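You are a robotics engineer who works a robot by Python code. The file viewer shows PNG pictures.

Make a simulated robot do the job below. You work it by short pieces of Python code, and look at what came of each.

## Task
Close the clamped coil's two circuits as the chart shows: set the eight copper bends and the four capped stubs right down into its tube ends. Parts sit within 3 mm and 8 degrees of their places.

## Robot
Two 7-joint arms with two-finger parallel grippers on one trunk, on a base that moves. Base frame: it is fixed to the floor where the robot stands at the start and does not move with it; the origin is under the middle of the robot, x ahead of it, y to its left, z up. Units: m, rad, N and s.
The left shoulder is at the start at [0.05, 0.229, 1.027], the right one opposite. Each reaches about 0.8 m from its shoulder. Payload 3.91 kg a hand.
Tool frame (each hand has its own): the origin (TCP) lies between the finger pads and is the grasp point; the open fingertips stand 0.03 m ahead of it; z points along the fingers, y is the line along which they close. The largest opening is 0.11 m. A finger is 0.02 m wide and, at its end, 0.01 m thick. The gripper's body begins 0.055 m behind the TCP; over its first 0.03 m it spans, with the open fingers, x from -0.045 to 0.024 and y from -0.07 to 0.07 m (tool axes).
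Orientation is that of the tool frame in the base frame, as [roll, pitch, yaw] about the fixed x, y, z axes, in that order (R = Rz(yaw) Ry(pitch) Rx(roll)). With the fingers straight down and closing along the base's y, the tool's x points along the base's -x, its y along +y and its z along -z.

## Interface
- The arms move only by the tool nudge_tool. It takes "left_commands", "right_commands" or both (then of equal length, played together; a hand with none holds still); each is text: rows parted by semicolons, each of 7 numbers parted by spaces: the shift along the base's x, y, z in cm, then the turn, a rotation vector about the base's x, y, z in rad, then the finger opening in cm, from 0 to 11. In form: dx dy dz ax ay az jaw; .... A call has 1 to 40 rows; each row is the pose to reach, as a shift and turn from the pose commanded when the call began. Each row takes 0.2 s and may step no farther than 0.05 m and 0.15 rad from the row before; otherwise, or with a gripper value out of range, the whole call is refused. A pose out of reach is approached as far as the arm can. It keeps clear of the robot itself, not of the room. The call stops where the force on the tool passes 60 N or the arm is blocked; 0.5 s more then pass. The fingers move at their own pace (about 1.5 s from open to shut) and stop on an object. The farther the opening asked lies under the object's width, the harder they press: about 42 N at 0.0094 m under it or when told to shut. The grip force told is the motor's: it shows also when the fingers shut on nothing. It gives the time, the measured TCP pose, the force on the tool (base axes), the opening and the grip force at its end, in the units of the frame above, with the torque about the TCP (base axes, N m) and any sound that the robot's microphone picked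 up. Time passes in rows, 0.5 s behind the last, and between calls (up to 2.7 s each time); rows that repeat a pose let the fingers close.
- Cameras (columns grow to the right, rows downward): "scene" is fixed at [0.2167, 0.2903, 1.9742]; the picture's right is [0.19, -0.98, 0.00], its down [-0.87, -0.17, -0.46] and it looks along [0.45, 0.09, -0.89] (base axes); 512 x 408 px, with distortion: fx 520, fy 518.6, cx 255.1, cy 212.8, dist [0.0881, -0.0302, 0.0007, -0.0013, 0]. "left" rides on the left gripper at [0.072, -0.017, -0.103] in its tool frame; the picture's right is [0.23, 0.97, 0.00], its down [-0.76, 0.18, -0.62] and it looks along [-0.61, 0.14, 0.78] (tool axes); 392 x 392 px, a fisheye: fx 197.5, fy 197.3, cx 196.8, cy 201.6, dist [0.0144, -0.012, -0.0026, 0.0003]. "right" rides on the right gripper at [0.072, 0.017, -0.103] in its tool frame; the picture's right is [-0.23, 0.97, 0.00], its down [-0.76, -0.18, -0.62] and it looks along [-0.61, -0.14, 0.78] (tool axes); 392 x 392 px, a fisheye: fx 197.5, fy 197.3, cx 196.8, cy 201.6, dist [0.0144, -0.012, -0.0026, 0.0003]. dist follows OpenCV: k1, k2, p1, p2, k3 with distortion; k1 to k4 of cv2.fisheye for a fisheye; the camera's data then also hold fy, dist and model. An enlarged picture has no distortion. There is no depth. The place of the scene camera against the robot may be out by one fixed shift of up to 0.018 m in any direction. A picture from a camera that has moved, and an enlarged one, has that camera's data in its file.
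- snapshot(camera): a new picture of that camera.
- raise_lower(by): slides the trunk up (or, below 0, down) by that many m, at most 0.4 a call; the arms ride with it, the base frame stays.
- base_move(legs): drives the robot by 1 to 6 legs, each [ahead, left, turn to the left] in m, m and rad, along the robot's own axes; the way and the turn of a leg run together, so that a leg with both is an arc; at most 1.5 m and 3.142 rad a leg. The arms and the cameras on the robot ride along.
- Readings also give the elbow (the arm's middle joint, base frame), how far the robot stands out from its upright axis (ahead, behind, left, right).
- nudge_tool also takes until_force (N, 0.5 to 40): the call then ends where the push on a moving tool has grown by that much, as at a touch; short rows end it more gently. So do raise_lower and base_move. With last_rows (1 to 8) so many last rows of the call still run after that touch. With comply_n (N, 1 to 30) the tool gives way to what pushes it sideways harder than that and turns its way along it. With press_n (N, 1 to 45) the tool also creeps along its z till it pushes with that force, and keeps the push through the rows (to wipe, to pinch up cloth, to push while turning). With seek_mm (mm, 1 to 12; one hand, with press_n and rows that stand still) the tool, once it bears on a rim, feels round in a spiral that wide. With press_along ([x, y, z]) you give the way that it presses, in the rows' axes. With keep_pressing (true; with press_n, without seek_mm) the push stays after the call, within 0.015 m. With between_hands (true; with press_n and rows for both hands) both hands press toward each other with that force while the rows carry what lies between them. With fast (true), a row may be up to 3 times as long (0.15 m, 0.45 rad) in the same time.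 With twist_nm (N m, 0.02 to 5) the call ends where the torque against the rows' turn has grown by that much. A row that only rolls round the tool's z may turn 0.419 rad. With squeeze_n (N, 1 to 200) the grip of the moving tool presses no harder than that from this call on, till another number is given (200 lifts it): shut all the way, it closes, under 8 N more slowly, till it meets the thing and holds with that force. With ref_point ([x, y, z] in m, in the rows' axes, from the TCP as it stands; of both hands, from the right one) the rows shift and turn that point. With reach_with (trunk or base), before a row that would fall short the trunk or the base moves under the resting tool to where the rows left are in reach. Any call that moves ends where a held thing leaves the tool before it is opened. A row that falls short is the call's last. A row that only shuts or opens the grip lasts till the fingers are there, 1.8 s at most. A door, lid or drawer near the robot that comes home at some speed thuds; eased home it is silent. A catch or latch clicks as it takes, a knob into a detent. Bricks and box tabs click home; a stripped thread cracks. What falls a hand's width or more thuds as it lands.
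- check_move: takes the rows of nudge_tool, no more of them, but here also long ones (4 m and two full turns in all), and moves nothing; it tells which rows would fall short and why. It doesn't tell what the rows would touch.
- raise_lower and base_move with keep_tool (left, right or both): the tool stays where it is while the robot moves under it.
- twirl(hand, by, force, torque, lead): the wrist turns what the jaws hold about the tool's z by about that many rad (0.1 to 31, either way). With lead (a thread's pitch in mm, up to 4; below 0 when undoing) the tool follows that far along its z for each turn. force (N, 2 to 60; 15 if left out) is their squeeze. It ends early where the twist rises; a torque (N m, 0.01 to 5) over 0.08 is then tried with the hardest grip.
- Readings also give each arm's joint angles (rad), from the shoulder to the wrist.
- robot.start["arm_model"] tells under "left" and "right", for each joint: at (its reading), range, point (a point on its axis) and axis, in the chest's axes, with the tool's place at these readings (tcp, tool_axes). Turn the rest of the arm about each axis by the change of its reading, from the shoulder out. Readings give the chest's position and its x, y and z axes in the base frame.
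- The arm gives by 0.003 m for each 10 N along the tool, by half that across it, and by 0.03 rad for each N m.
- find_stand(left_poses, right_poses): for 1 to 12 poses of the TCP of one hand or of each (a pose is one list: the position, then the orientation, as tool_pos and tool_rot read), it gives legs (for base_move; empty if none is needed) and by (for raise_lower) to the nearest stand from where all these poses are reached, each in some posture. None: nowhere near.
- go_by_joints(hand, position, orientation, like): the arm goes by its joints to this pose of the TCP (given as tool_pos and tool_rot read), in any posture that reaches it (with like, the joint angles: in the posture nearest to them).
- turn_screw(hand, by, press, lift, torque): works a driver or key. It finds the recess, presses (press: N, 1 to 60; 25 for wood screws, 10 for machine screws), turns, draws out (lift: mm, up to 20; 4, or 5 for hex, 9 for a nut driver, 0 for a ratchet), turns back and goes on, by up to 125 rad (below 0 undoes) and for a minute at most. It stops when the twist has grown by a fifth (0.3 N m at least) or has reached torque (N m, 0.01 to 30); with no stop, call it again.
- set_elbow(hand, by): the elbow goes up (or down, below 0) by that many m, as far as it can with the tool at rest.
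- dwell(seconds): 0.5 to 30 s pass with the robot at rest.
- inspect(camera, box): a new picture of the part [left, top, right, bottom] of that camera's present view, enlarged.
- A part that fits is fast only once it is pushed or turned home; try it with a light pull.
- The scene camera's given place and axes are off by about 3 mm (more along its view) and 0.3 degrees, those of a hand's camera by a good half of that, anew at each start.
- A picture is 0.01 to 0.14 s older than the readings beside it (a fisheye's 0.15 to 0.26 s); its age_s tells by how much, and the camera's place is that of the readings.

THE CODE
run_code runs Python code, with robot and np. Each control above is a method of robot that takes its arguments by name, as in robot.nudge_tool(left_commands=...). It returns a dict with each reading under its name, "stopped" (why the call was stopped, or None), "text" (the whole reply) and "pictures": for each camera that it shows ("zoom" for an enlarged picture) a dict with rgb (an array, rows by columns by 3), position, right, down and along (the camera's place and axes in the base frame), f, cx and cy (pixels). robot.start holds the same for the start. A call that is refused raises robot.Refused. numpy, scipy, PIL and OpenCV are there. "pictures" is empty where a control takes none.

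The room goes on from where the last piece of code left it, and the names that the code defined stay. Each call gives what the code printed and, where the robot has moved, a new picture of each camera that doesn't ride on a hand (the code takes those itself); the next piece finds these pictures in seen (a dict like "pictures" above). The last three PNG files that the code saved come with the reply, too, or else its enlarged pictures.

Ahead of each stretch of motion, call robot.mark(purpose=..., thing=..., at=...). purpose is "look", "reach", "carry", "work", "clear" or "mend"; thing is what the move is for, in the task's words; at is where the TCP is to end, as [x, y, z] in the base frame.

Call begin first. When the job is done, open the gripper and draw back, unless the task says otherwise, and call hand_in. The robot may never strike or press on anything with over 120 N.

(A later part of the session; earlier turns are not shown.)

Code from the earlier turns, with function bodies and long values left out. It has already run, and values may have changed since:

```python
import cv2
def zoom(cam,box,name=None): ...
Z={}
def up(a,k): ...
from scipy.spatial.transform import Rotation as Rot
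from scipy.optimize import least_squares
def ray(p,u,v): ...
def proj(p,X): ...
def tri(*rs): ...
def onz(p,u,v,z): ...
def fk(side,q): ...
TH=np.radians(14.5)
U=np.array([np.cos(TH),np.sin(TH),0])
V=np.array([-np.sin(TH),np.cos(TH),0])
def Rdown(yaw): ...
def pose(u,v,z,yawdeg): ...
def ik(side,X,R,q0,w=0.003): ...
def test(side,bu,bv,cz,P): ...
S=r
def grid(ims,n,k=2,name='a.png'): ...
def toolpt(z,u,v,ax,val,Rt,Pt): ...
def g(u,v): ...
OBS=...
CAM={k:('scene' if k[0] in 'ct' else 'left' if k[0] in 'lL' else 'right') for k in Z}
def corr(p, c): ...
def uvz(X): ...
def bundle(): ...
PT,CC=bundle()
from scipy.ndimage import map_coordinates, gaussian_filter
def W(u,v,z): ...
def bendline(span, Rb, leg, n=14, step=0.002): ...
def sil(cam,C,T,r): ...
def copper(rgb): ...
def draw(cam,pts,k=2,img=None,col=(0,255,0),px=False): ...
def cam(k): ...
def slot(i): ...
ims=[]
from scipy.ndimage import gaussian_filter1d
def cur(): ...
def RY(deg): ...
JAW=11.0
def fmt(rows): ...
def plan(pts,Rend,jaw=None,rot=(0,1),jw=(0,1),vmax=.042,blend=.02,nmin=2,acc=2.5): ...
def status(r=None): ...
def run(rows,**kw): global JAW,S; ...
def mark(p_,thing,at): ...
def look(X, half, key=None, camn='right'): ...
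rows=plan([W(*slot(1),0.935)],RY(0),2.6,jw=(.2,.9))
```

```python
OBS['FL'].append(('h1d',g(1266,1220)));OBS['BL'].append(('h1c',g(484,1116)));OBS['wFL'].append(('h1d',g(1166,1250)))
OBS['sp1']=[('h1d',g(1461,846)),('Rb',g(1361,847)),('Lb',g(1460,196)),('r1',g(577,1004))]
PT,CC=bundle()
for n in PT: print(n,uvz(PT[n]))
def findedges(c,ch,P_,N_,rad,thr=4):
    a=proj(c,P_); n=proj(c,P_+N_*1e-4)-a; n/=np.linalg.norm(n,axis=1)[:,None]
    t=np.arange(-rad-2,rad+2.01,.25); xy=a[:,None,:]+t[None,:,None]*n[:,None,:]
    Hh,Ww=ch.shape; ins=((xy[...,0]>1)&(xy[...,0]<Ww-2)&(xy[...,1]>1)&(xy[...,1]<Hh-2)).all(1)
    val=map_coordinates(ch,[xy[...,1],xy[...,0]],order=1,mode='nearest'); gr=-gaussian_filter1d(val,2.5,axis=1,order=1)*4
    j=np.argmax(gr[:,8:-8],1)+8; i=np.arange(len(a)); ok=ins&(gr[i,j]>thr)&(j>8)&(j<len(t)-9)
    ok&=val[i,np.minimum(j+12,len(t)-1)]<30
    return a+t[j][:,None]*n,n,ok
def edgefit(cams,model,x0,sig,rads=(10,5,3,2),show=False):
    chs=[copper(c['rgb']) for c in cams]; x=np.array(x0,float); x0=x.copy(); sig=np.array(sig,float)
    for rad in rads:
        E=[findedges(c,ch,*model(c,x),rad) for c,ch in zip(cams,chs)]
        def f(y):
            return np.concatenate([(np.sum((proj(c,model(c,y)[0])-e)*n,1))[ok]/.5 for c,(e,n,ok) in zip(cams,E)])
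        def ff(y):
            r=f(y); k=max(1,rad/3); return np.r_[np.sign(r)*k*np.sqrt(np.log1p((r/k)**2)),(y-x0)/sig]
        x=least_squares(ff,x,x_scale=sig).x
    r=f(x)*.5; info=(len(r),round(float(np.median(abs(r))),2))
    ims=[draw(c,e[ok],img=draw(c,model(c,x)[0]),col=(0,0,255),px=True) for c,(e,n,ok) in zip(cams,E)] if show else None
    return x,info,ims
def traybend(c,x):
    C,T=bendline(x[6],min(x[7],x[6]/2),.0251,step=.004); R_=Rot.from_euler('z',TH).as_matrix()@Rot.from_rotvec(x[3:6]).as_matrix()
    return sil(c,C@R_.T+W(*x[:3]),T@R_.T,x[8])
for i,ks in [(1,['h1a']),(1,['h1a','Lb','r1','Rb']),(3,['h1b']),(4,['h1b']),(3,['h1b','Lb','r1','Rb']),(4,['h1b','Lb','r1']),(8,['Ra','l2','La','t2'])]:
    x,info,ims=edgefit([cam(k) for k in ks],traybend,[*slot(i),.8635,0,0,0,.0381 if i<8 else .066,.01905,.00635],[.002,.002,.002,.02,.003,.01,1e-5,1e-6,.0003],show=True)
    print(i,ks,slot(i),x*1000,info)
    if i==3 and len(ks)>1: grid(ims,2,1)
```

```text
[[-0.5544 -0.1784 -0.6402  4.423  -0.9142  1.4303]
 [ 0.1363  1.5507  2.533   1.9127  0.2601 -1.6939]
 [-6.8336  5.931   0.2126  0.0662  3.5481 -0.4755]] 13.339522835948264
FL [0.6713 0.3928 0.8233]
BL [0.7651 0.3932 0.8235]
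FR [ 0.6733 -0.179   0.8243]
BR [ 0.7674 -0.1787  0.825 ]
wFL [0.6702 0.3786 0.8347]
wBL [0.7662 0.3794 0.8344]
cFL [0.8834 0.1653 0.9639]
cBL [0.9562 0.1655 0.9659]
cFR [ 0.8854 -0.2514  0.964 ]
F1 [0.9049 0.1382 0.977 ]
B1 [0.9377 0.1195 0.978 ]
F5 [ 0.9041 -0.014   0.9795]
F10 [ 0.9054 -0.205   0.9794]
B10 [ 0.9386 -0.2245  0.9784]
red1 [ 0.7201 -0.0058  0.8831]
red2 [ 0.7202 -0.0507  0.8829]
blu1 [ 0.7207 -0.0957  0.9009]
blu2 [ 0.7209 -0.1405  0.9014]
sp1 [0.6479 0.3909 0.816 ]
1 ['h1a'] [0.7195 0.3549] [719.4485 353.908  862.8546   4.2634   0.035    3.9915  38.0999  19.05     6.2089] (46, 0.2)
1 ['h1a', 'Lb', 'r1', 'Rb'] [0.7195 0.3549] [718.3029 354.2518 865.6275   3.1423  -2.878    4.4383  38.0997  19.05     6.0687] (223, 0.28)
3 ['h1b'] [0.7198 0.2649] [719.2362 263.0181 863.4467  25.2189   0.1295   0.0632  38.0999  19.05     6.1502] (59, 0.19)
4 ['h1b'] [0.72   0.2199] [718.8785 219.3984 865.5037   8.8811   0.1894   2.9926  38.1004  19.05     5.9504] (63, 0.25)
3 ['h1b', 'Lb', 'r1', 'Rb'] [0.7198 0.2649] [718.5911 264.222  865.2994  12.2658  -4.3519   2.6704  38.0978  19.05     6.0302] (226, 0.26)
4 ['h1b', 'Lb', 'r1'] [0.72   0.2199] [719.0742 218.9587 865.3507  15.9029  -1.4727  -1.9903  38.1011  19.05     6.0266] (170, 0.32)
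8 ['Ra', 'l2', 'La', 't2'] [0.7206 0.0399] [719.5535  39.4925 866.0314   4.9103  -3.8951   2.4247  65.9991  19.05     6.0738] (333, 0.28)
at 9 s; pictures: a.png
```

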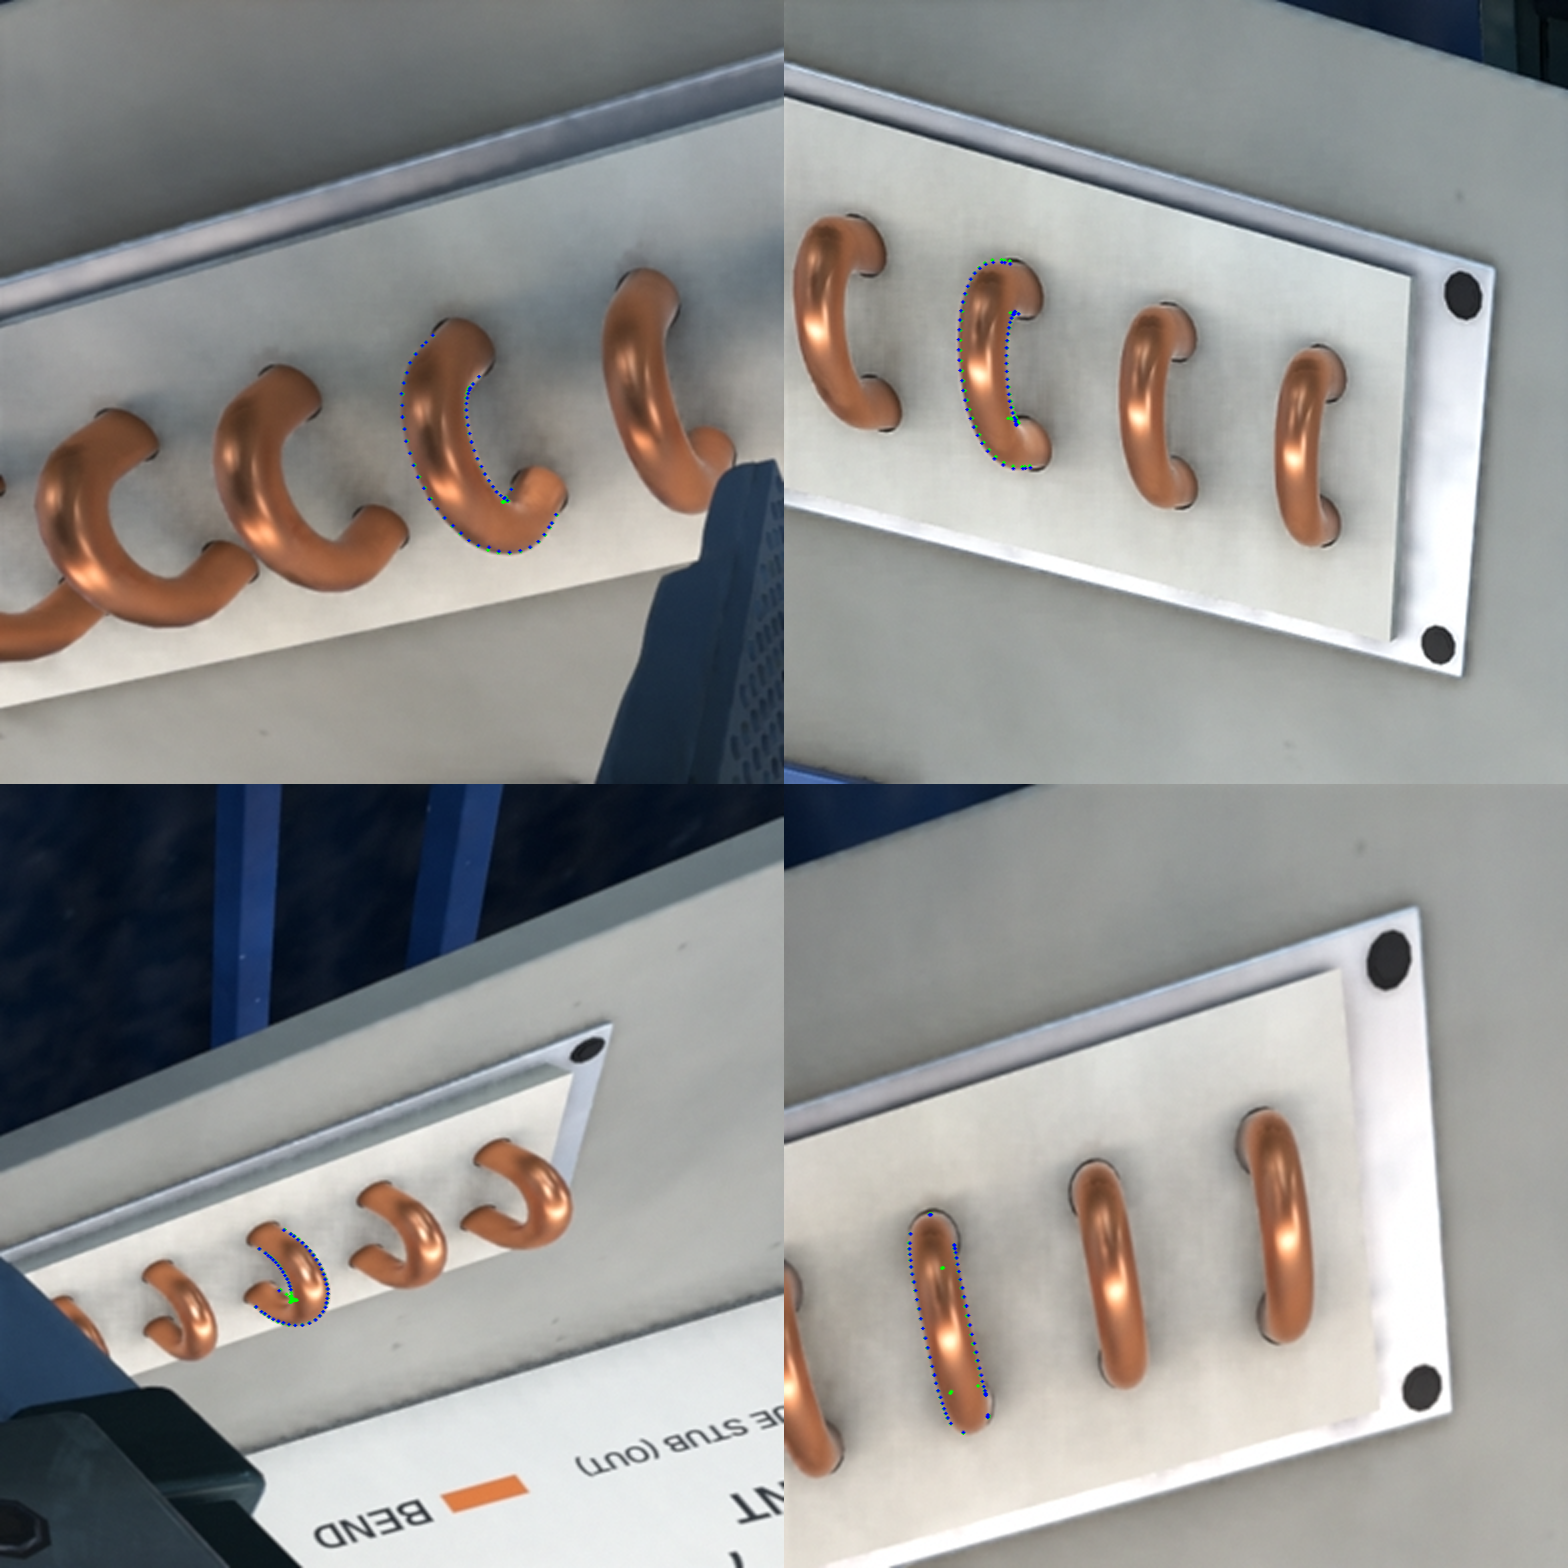

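```python
OBS['sp1']=OBS['sp1'][:3]+[('r1',g(682,946))]
PT,CC=bundle()
x,info,_=edgefit([cam(k) for k in ['h1a','Lb','r1','Rb']],traybend,[*slot(1),.865,0,0,0,.0381,.01905,.0061],[.002,.002,.002,.02,.003,.01,1e-5,1e-6,.0003]);print(x*1000,info)
x,info,_=edgefit([cam(k) for k in ['h1a']],traybend,[*x[:3],0,0,0,.0381,.01905,.0061],[.002,.002,.0001,.02,.003,.01,1e-5,1e-6,.0003]);print(x*1000,info)
G=W(x[0],x[1],0.881)
mark('reach','copper bend',G)
rows=plan([G],RY(0),vmax=.025,acc=1.5); rows.append(rows[-1][:6]+[0.0])
run(rows)
look(W(*slot(1),.85),.04,'g1');grid([Z['g1']],1)
```

```text
[[-0.3342 -0.3908 -0.7952  4.6029 -1.0811  1.8009]
 [ 0.2487  1.5813  2.3538  2.2491  0.5396 -1.459 ]
 [-7.1248  6.1181  0.2638 -0.0412  3.592  -0.1511]] 8.838514245298967
[718.0981 354.5187 865.5563   2.5517  -3.2693   5.1811  38.0998  19.05     6.0779] (223, 0.28)
[717.924  354.4535 865.5528   6.046    0.0947   2.0061  38.0998  19.05     6.1051] (45, 0.19)
t 10.6 uvz [0.7183 0.3547 0.8794] yaw 0.26 lean(u,v) deg 0.06 -0.49 F [1.  0.4 0.4] T [-0.02  0.01 -0.01] w 0.0111 41.5 stop None
   | right joints allow a turn about the tool's z of: [4.363, -1.571]
at 11 s; pictures: scene, a.png
```

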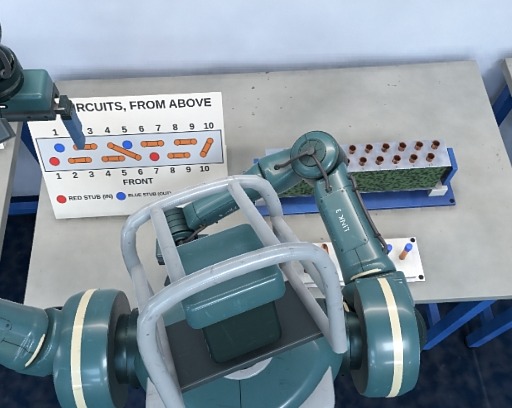

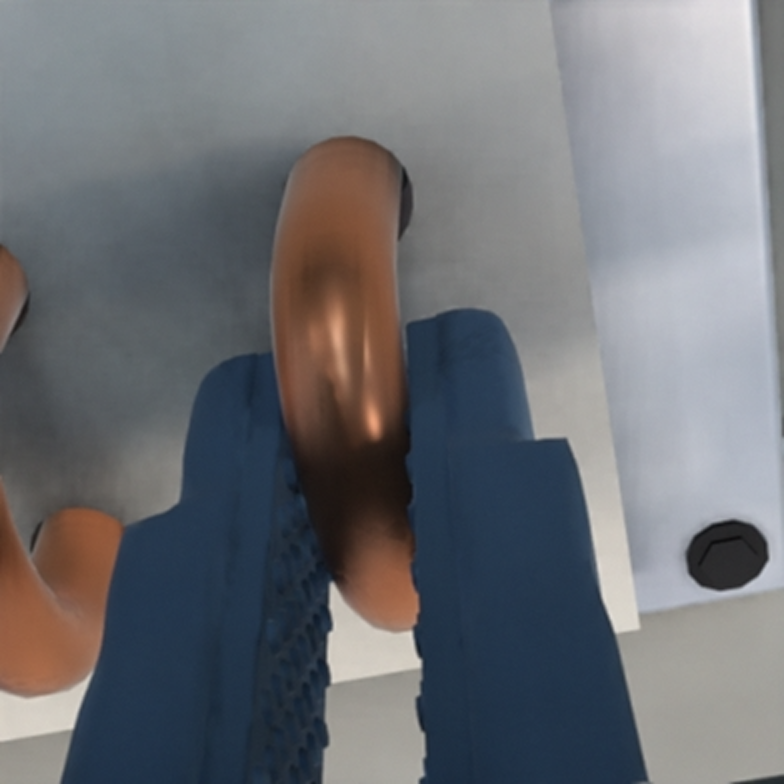

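```python
del OBS['sp1']; OBS['BL'].append(('g1',g(727,555))); OBS['wBL'].append(('g1',g(639,629))); PT,CC=bundle()
CMD=[W(*slot(1),0.935)+np.array(rows[-1][:3])/100, Rot.from_rotvec(rows[-1][3:6]).as_matrix()@RY(0)]
def meas(): return np.array(S['right_tool_pos']),Rot.from_euler('xyz',S['right_tool_rot']).as_matrix()
_plan=plan
def plan(*a,**k):
    global cur
    cur=lambda:(CMD[0].copy(),CMD[1].copy())
    try: return _plan(*a,**k)
    finally: cur=meas
def run(rows,**kw):
    global S,JAW
    S=robot.nudge_tool(right_commands=fmt(rows),**kw); JAW=rows[-1][6]
    CMD[0]=CMD[0]+np.array(rows[-1][:3])/100; CMD[1]=Rot.from_rotvec(rows[-1][3:6]).as_matrix()@CMD[1]
    if S['stopped'] or 'press_n' in kw or 'comply_n' in kw: CMD[0]=meas()[0]
    status(); print('   cmd',uvz(CMD[0])); return S
CO=np.array([0.9047,0.1383,0.9790,0.002])
def cup(n,co=None):
    co=CO if co is None else co
    i=int(n[1:])-1; b=n[0]=='B'; du=0.033*b; dv=-0.0381*(i+.5*b)
    return W(co[0]+du-dv*co[3],co[1]+dv+du*co[3],co[2])
def atz(P,z): return np.array([P[0],P[1],z])
M_=(cup('B2')+cup('B3'))/2
rows=plan([atz(CMD[0],.95),W(.80,.22,1.065),atz(M_,1.07)-0.02*U,atz(M_,1.05)],RY(-90+.1),rot=(.13,.93),blend=.03)
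print(len(rows),robot.check_move(right_commands=fmt(rows))['text']); print(np.array(rows)[:4])
mark('carry','copper bend',atz(M_,1.025))
run(rows); print(S['right_joint angles'],S['chest position'])
look(M_,.045,'k1a');look(cup('F1')/2+cup('B1')/2,.045,'k1b');look(cup('F3'),.05,'k1c');look(cup('F5'),.06,'k1d')
grid([Z[k] for k in('k1a','k1b','k1c','k1d')],2)
look(M_+[0,0,.02],.07,'k1s','scene');look(M_+[0,0,.02],.07,'k1l','left')
grid([Z['k1s'],Z['k1l'],robot.snapshot(camera='right')['pictures']['right']],2,name='b.png')
```

```text
[[-0.2568 -0.0977 -0.6543  3.2906 -1.6687  1.1001]
 [ 0.0483  1.863   2.4717  1.4769 -0.0268 -1.882 ]
 [-6.6621  6.2315 -0.6225  0.7733  3.5977 -0.7571]] 0.424509431544507
17 every row is in reach
[[-0.      0.      0.7983  0.     -0.     -0.      0.    ]
 [ 0.0016 -0.0015  3.1933  0.     -0.     -0.      0.    ]
 [ 0.3894 -0.3717  6.8463  0.0001 -0.0001 -0.0299  0.    ]
 [ 1.9486 -1.8597  8.9492  0.0003 -0.0003 -0.1582  0.    ]]
t 14.4 uvz [0.9384 0.0633 1.049 ] yaw -89.82 lean(u,v) deg 0.15 -0.23 F [-0.4  0.3  0. ] T [-0.01 -0.01 -0.01] w 0.0111 42.3 stop None
   | right joints allow a turn about the tool's z of: [4.014, -2.269]
   cmd [0.9379 0.0622 1.05  ]
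[1.995, 0.576, -2.012, 1.492, -1.204, 1.414, -0.766] [0.3455, 0.3415, 1.1768]
at 14 s; pictures: scene, a.png
```

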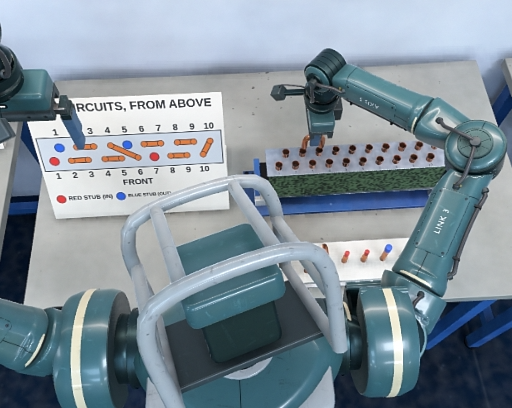

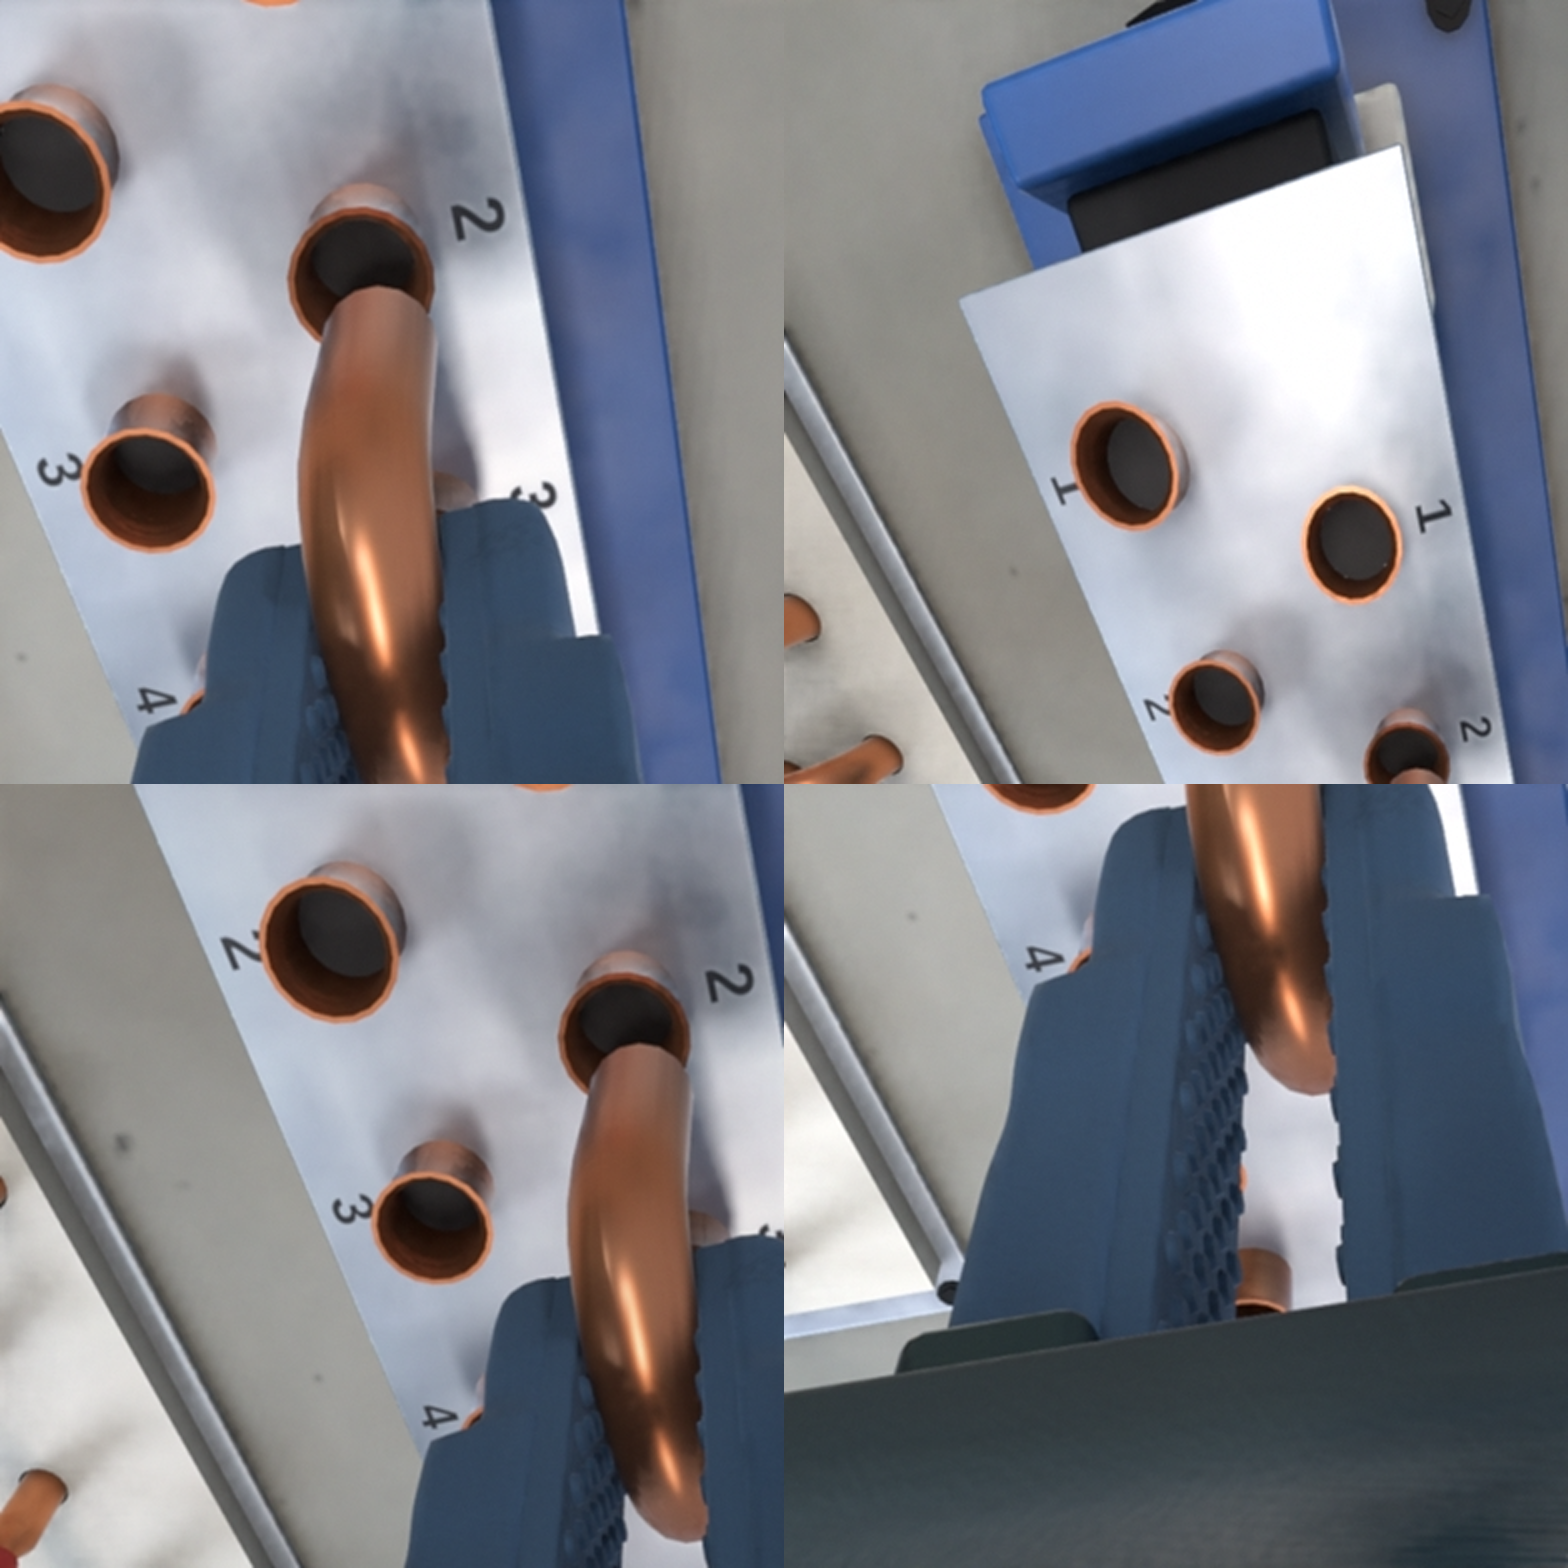

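```python
ang=np.linspace(0,2*np.pi,48,endpoint=False); NR=np.stack([np.cos(ang),np.sin(ang),0*ang],1)
def rimmodel(names):
    def m(c,x):
        P_=[];N_=[]
        for n in names:
            C0=cup(n); d=c['position']-C0; d=d/d[2]; s=NR@d; C=cup(n,x[:4])
            o=s<0.08; i=s>0.15
            P_+=[C+NR[o]*x[4],C+NR[i]*x[5]];N_+=[NR[o],-NR[i]]
        return np.vstack(P_),np.vstack(N_)
    return m
xr,info,ims=edgefit([cam(k) for k in ('k1a','k1b','k1c')],rimmodel(['F1','B1','F2','B2','F3']),[*CO,.0088,.0078],[.002,.002,.003,.01,.001,.001],rads=(14,8,4,3,2),show=True)
print(xr*1000,info)
LEG=.040
def heldmodel(span,tool):
    def m(c,x):
        C,T=bendline(span,.01905,.0371,step=.002); k=C[:,0]>-0.012; k|=C[:,2]>-.012; C=C[k];T=T[k]
        R_=tool[1]@Rot.from_rotvec(x[3:6]).as_matrix()@np.diag([1.,-1,-1]); O=tool[0]+tool[1]@x[:3]
        P_,N_=sil(c,C@R_.T+O,T@R_.T,x[7])
        n=NR[NR[:,0]>0.4]; E=(np.array([span/2,0,-x[6]])+n*x[7])@R_.T+O
        return np.vstack([P_,E]),np.vstack([N_,n@R_.T])
    return m
xh,info,im2=edgefit([cam(k) for k in ('k1a','k1c','k1d')],heldmodel(.0381,meas()),[0,0,.0145,0,0,0,.040,.0062],[.001,.001,.002,.03,.03,.01,.005,.0003],rads=(14,8,4,3,2),show=True)
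print(xh*1000,info)
grid([ims[1],ims[2],im2[0],im2[1]],2,1)
hm=heldmodel(.0381,meas())
grid([Z['k1s']['rgb'],Z['k1l']['rgb']],2,1,name='b.png')
grid([draw(cam('k1s'),hm(cam('k1s'),xh)[0],img=draw(cam('k1s'),rimmodel(['F1','B1','F2','B2','F3','B3'])(cam('k1s'),xr)[0]))],1,1,name='c.png')
```

```text
[904.0872 138.8725 979.7761   6.862    8.6077   7.5175] (366, 0.24)
[ -3.7896  -1.4165  13.9298 -40.5666 -12.4302  -6.0314  46.7681   6.1988] (143, 0.25)
at 14 s; pictures: a.png, b.png, c.png
```

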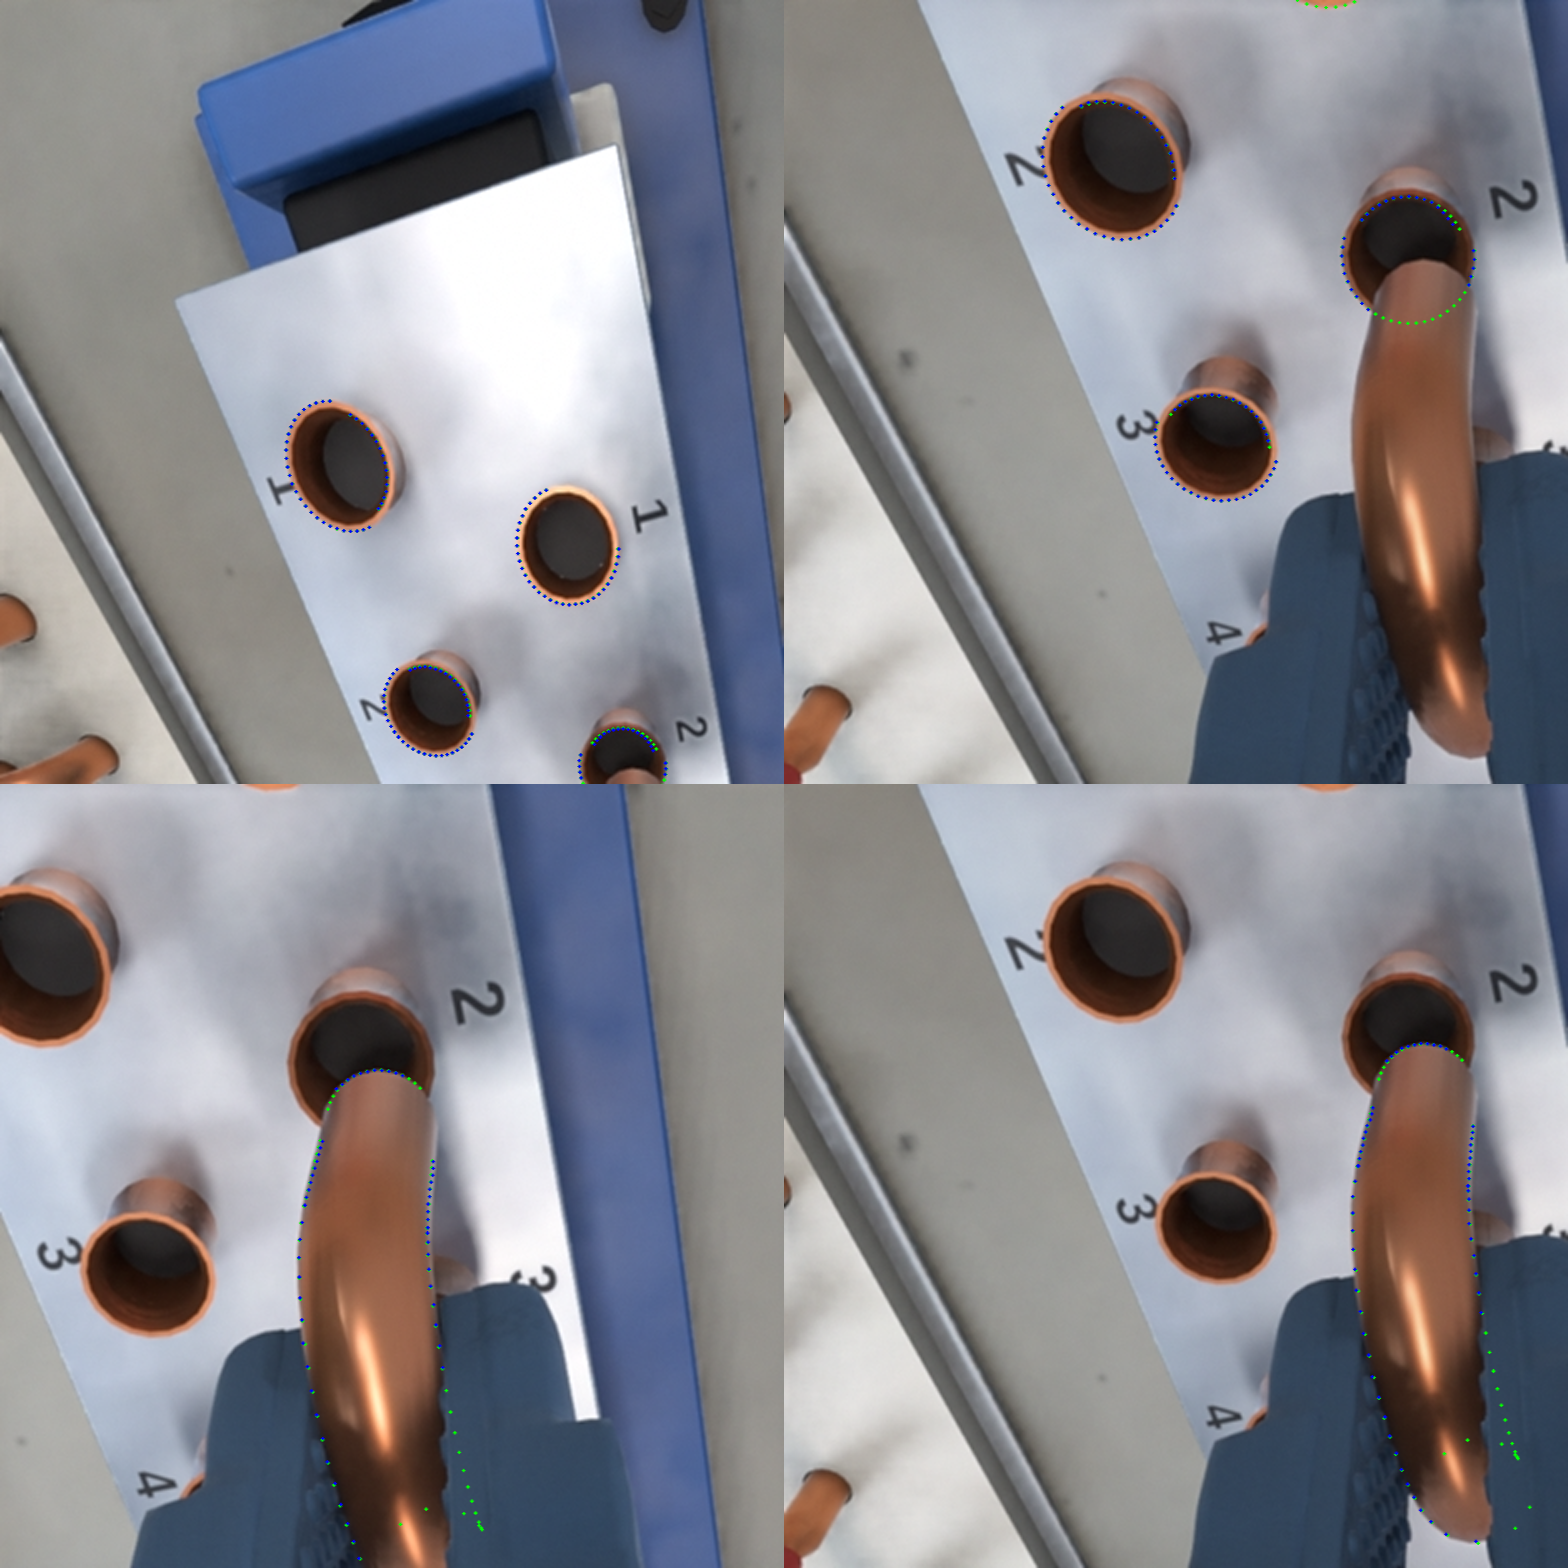

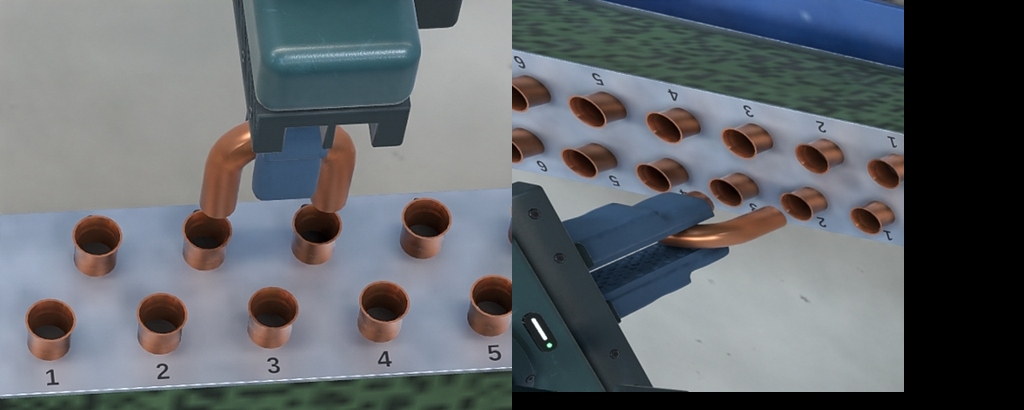

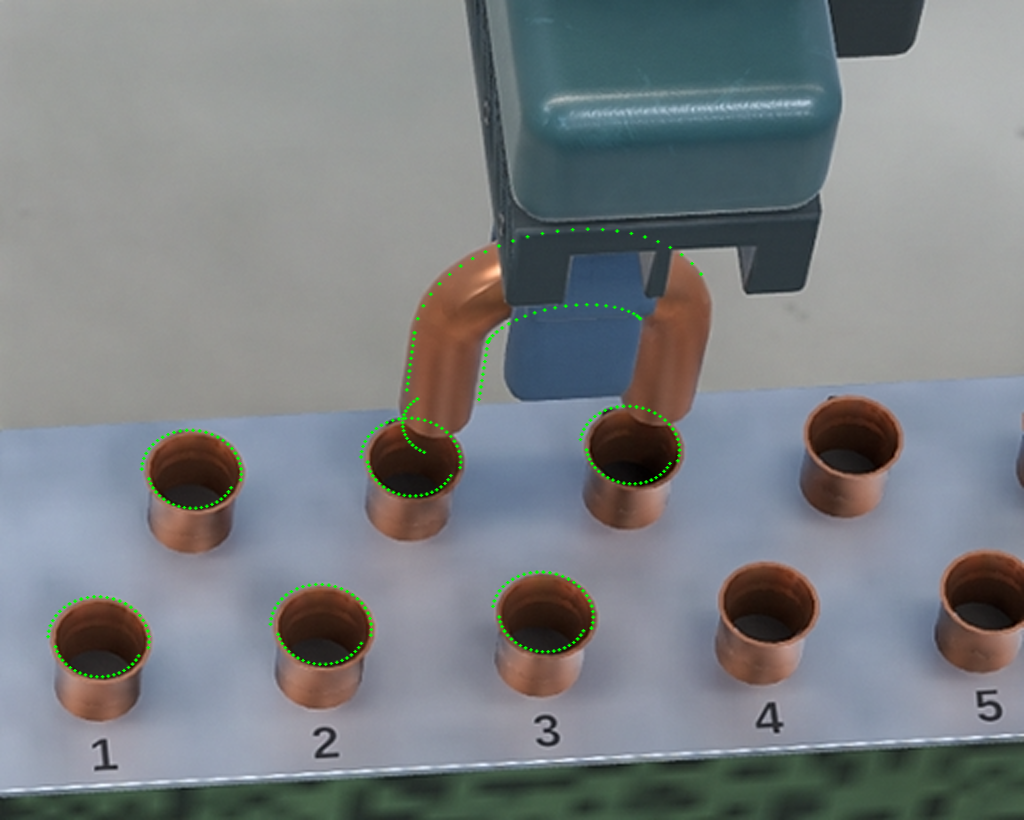

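```python
ALL=[a+str(i) for a in 'FB' for i in range(1,11)]
def onecup(k,n):
    c=cam(k); a=proj(c,cup(n))[0]; Hh,Ww=c['rgb'].shape[:2]; rp=c['f']*.009/((cup(n)-c['position'])@c['along'])
    if not(rp<a[0]<Ww-rp and rp<a[1]<Hh-rp): return None
    x,info,_=edgefit([c],rimmodel([n]),[*CO,.0086,.0075],[.003,.003,1e-6,1e-6,.0001,.0001],rads=(6,3,2))
    return proj(c,cup(n,x[:4]))[0],(x[:2]-CO[:2])*1000,info
CO=np.array([0.9043,0.1388,0.9797,0.003])
COBS={}
for k,ns in dict(c1=ALL,c2=ALL,c3=ALL,k1a=['F3','B2'],k1b=['F1','B1','F2'],k1c=['F2','F3','B2'],Rc=['F1','F2','B1','B2'],Rd=['F5','F6','F7','F8','F9','F10','B6','B7','B8','B9','B10'],k1l=['F2','F3','F4','F5','B1','B4','B5']).items():
    for n in ns:
        o=onecup(k,n)
        if o: print(k,n,np.round(o[1],2),o[2]); COBS[k,n]=o[0]
```

```text
c1 F1 [-0.65 -0.3 ] (41, 0.05)
c1 F2 [-0.58 -0.38] (42, 0.03)
c1 F3 [-0.51 -0.46] (42, 0.03)
c1 F4 [-0.43 -0.57] (41, 0.05)
c1 B1 [-0.41 -0.3 ] (41, 0.04)
c1 B2 [-0.33 -0.4 ] (40, 0.06)
c1 B3 [-0.26 -0.47] (42, 0.05)
c1 B4 [-0.17 -0.58] (35, 0.03)
c2 F4 [-0.42 -0.55] (42, 0.04)
c2 F5 [-0.33 -0.63] (41, 0.22)
c2 F6 [-0.27 -0.74] (42, 0.06)
c2 F7 [-0.19 -0.83] (41, 0.04)
c2 F8 [-0.1  -0.93] (40, 0.01)
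c2 B4 [-0.21 -0.56] (41, 0.05)
c2 B5 [-0.09 -0.65] (40, 0.05)
c2 B6 [-0.03 -0.76] (41, 0.05)
c2 B7 [ 0.09 -0.91] (40, 0.08)
c3 F8 [-0.09 -1.01] (40, 0.04)
c3 F9 [-0.02 -1.12] (41, 0.04)
c3 F10 [ 0.06 -1.27] (42, 0.02)
c3 B7 [ 0.08 -0.93] (40, 0.03)
c3 B8 [ 0.13 -1.06] (38, 0.01)
c3 B9 [ 0.19 -1.2 ] (41, 0.05)
c3 B10 [ 0.31 -1.36] (40, 0.06)
k1a F3 [0.09 0.04] (43, 0.01)
k1a B2 [0.03 0.17] (29, 0.18)
k1b F1 [-0.28  0.09] (44, 0.02)
k1b B1 [-0.11  0.18] (34, 0.01)
k1b F2 [-0.16  0.05] (46, 0.03)
k1c F2 [-0.1   0.05] (46, 0.04)
k1c F3 [0.06 0.11] (45, 0.01)
k1c B2 [-0.03  0.18] (30, 0.05)
Rc F1 [ 0.23 -0.44] (46, 0.13)
Rc F2 [ 0.32 -0.61] (46, 0.17)
Rc B1 [ 0.3  -0.43] (46, 0.24)
Rc B2 [ 0.41 -0.57] (46, 0.13)
Rd F5 [ 0.53 -1.31] (44, 0.2)
Rd F6 [ 0.64 -1.5 ] (40, 0.13)
Rd F7 [ 0.67 -1.67] (40, 0.16)
Rd F8 [ 0.84 -1.92] (37, 0.09)
Rd F9 [ 0.94 -2.04] (35, 0.12)
Rd F10 [ 1.03 -2.28] (29, 0.14)
Rd B6 [ 0.76 -1.42] (40, 0.11)
Rd B7 [ 0.89 -1.64] (38, 0.09)
Rd B8 [ 0.85 -1.72] (33, 0.07)
Rd B9 [ 1.02 -1.99] (31, 0.1)
Rd B10 [ 1.13 -1.96] (26, 0.11)
k1l F2 [-0.15 -1.89] (40, 0.14)
k1l F3 [-0.08 -1.97] (42, 0.13)
k1l F4 [-0.04 -1.97] (44, 0.14)
k1l F5 [-0.01 -1.94] (41, 0.09)
k1l B1 [-0.17 -1.74] (37, 0.1)
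k1l B4 [-0.06 -1.87] (43, 0.11)
k1l B5 [-0.04 -1.75] (42, 0.11)
at 14 s; pictures: none, as the robot has not moved
```

```python
for n in ('F1','B1','F5','F10','B10'): OBS.pop(n,None)
OBS['cFL'].append(('k1b',g(960,299)));OBS['cBL'].append(('k1b',g(1400,145)))
def stn(k): return (CAM[k],)+tuple(np.round(Z[k]['position'],3))
ST={}
def bundle2():
    global CC,CO,PT,ST
    names=list(OBS); X0=np.array([tri(*[ray(Z[k],*uv) for k,uv in OBS[n]])[0] for n in names])
    keys=sorted({k for n in names for k,_ in OBS[n]}|{k for k,_ in COBS}); sts=sorted({stn(k) for k in keys if CAM[k]!='scene'}); ns=len(sts)
    sig=np.r_[[.0012]*3,[.0025]*3,[.0012]*3,[.0025]*3,[.01]*3,[.004]*3,np.tile([.0002]*3+[.0008]*3,ns)]; m=len(sig)
    by={k:([(i,uv) for i,n in enumerate(names) for kk,uv in OBS[n] if kk==k],[(n,uv) for (kk,n),uv in COBS.items() if kk==k]) for k in keys}
    def f(x):
        c={'right':x[:6],'left':x[6:12],'scene':x[12:18]}; st=x[18:m].reshape(-1,6); co=x[m:m+4]; X=x[m+4:].reshape(-1,3); res=[x[:m]/sig]
        for k in keys:
            cc=corr(Z[k],c[CAM[k]]+(st[sts.index(stn(k))] if CAM[k]!='scene' else 0)); a,b=by[k]
            if a: res.append(((proj(cc,X[[i for i,_ in a]])-[uv for _,uv in a])/0.8).ravel())
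            if b: res.append(((proj(cc,np.array([cup(n,co) for n,_ in b]))-[uv for _,uv in b])/0.25).ravel())
        return np.concatenate(res)
    s=least_squares(f,np.r_[CC.ravel(),np.zeros(6*ns),CO,X0.ravel()],x_scale=.001,loss='soft_l1',f_scale=2,max_nfev=25)
    CC=s.x[:18].reshape(3,6);CO=s.x[m:m+4];PT=dict(zip(names,s.x[m+4:].reshape(-1,3)));ST=dict(zip(sts,s.x[18:m].reshape(-1,6)))
    sd=np.sqrt(np.diag(np.linalg.inv(s.jac.T@s.jac)))
    print(CC*1000,'sd',sd[:6]*1000,'\nCO',CO*1000,sd[m:m+4]*1000,'rms',np.sqrt(np.mean(s.fun[m:]**2)));print(s.x[18:m].reshape(-1,6)*1000)
def cam(k): return corr(Z[k],CC[['right','left','scene'].index(CAM[k])]+ST.get(stn(k),0))
bundle2()
def heldmodel(span,tool):
    def m(c,x):
        hand=np.linalg.norm(c['position']-tool[0])<.2
        C,T=bendline(span,.01905,.0371,step=.002)
        k=((C[:,0]>0)|(C[:,2]>-.010)) if hand else (C[:,2]<-.006); C=C[k];T=T[k]
        R_=tool[1]@Rot.from_rotvec(x[3:6]).as_matrix()@np.diag([1.,-1,-1]); O=tool[0]+tool[1]@x[:3]
        P_,N_=sil(c,C@R_.T+O,T@R_.T,x[7])
        R0=tool[1]@np.diag([1.,-1,-1]); O0=tool[0]+tool[1]@[0,0,.015]
        if hand:
            _,N0=sil(c,C@R0.T+O0,T@R0.T,.0062); kk=~((N0@tool[1][:,1]>0)&(np.r_[C[:,0],C[:,0]]<.013)); P_=P_[kk];N_=N_[kk]
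        P_=[P_];N_=[N_]
        for sx in ((1,) if hand else (1,-1)):
            d=R0.T@(c['position']-O0)-[sx*span/2,0,0]; d[2]=0; d/=np.linalg.norm(d); n=NR[NR@d>0.4]
            P_.append((np.array([sx*span/2,0,-x[6]])+n*x[7])@R_.T+O);N_.append(n@R_.T)
        return np.vstack(P_),np.vstack(N_)
    return m
xh,info,im2=edgefit([cam(k) for k in ('k1a','k1c','k1d','k1s','k1l')],heldmodel(.0381,meas()),[0,0,.0145,0,0,0,.041,.0062],[.001,.001,.002,.03,.03,.01,.005,.0003],rads=(8,6,4,3,2),show=True)
print(xh*1000,info)
grid([im2[0],im2[1],im2[3][:784,100:884],im2[4]],2,1)
def legs(xh,span,tool):
    R_=tool[1]@Rot.from_rotvec(xh[3:6]).as_matrix(); O=tool[0]+tool[1]@xh[:3]
    return np.array([O+R_@[s*span/2,0,xh[6]] for s in(1,-1)])
print(uvz(legs(xh,.0381,meas())-[cup('B2'),cup('B3')])*1000)
for n in PT: print(n,uvz(PT[n]))
```

```text
[[-0.7045  0.153  -0.9122  2.1234 -0.1111  1.9729]
 [ 0.9663  1.2845  2.97    0.4113 -0.8082 -3.1338]
 [-3.7425 -0.2053 -0.2016 -3.9346  1.0796 -1.137 ]] sd [0.2942 0.7423 0.8922 1.1333 0.8843 0.9754] 
CO [903.955  138.6532 980.8333   5.0596] [0.2871 0.3359 1.1125 1.0438] rms 0.5055933826942722
[[-0.0453  0.052   0.0091 -0.5763 -0.5358  0.2197]
 [ 0.0711 -0.0201  0.043   0.6275  0.4424 -0.5142]
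 [-0.0143 -0.0131 -0.0001 -0.0109 -0.1206 -0.4253]
 [ 0.1878 -0.0764 -0.0369  0.2318  0.58   -0.0293]
 [ 0.0896  0.0655  0.0066 -0.2324  0.296   0.1408]
 [-0.3489 -0.231   0.3509  0.9607 -0.1335 -0.1255]
 [ 0.001   0.2769 -0.336  -0.6624 -0.6402  0.6637]]
[ -3.4766  -1.3374  10.3125 -46.8375  12.812  -16.0085  44.6315   6.0794] (262, 0.41)
[[ 1.7125 -2.4784 13.4493]
 [ 2.2613 -2.4698 13.1296]]
FL [0.672  0.3927 0.8241]
BL [0.7661 0.3932 0.8237]
FR [ 0.6745 -0.1793  0.825 ]
BR [ 0.7686 -0.1787  0.8257]
wFL [0.671  0.3785 0.8353]
wBL [0.767  0.3791 0.8353]
cFL [0.8837 0.1653 0.9657]
cBL [0.957  0.1655 0.9668]
cFR [ 0.8863 -0.2508  0.9653]
red1 [ 0.7214 -0.0061  0.8835]
red2 [ 0.7216 -0.051   0.8832]
blu1 [ 0.7221 -0.0961  0.9014]
blu2 [ 0.7223 -0.1408  0.902 ]
at 14 s; pictures: a.png
```

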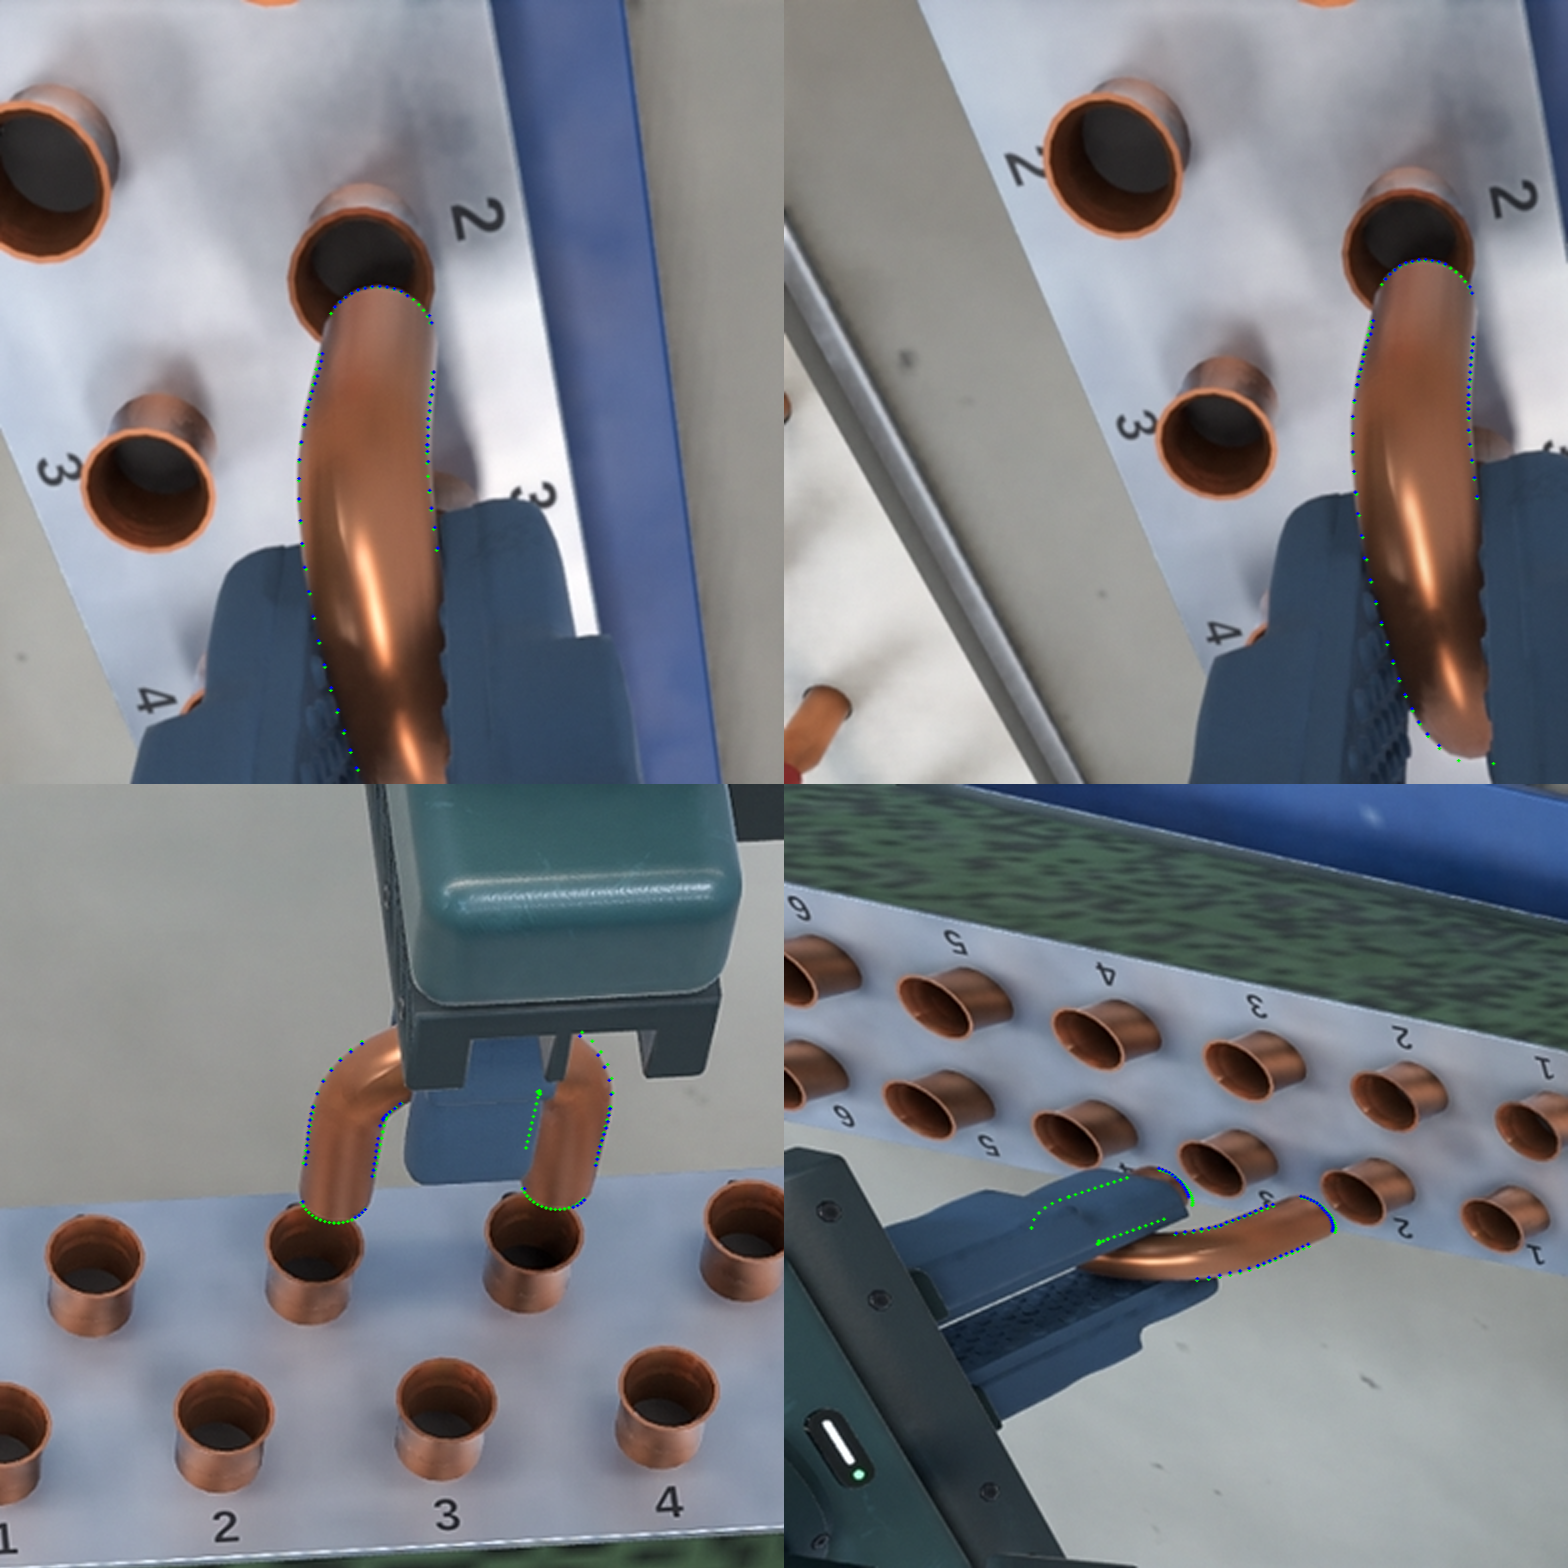

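```python
def rewarp(a,b):
    k=b['f']/a['f']; M=np.array([[k,0,b['cx']-k*a['cx']],[0,k,b['cy']-k*a['cy']]]); return cv2.warpAffine(a['rgb'],M,b['rgb'].shape[1::-1],flags=cv2.INTER_CUBIC)
P_,R_=meas(); look(P_+R_@[0.003,0,.03],.035,'k1e')
def fingerpts(tool,w):
    pts=[]
    for s in(1,-1):
        for x in(-.01,.01):
            for y in (w/2,w/2+.01): pts+=[[x,s*y,z] for z in np.arange(0,.0301,.003)]
    return np.array(pts)@tool[1].T+tool[0]
hm=heldmodel(.0381,meas())
x0=np.array([0,0,.014,0,0,0,.042,.0062])
grid([up(rewarp(Z['g1'],Z['k1e']),2),draw(cam('k1e'),hm(cam('k1e'),x0)[0],col=(255,255,0),img=draw(cam('k1e'),fingerpts(meas(),.0111))),draw(cam('k1s'),fingerpts(meas(),.0111))[:784,100:884],draw(cam('k1l'),fingerpts(meas(),.0111))],2,1)
```

```text
at 14 s; pictures: a.png
```

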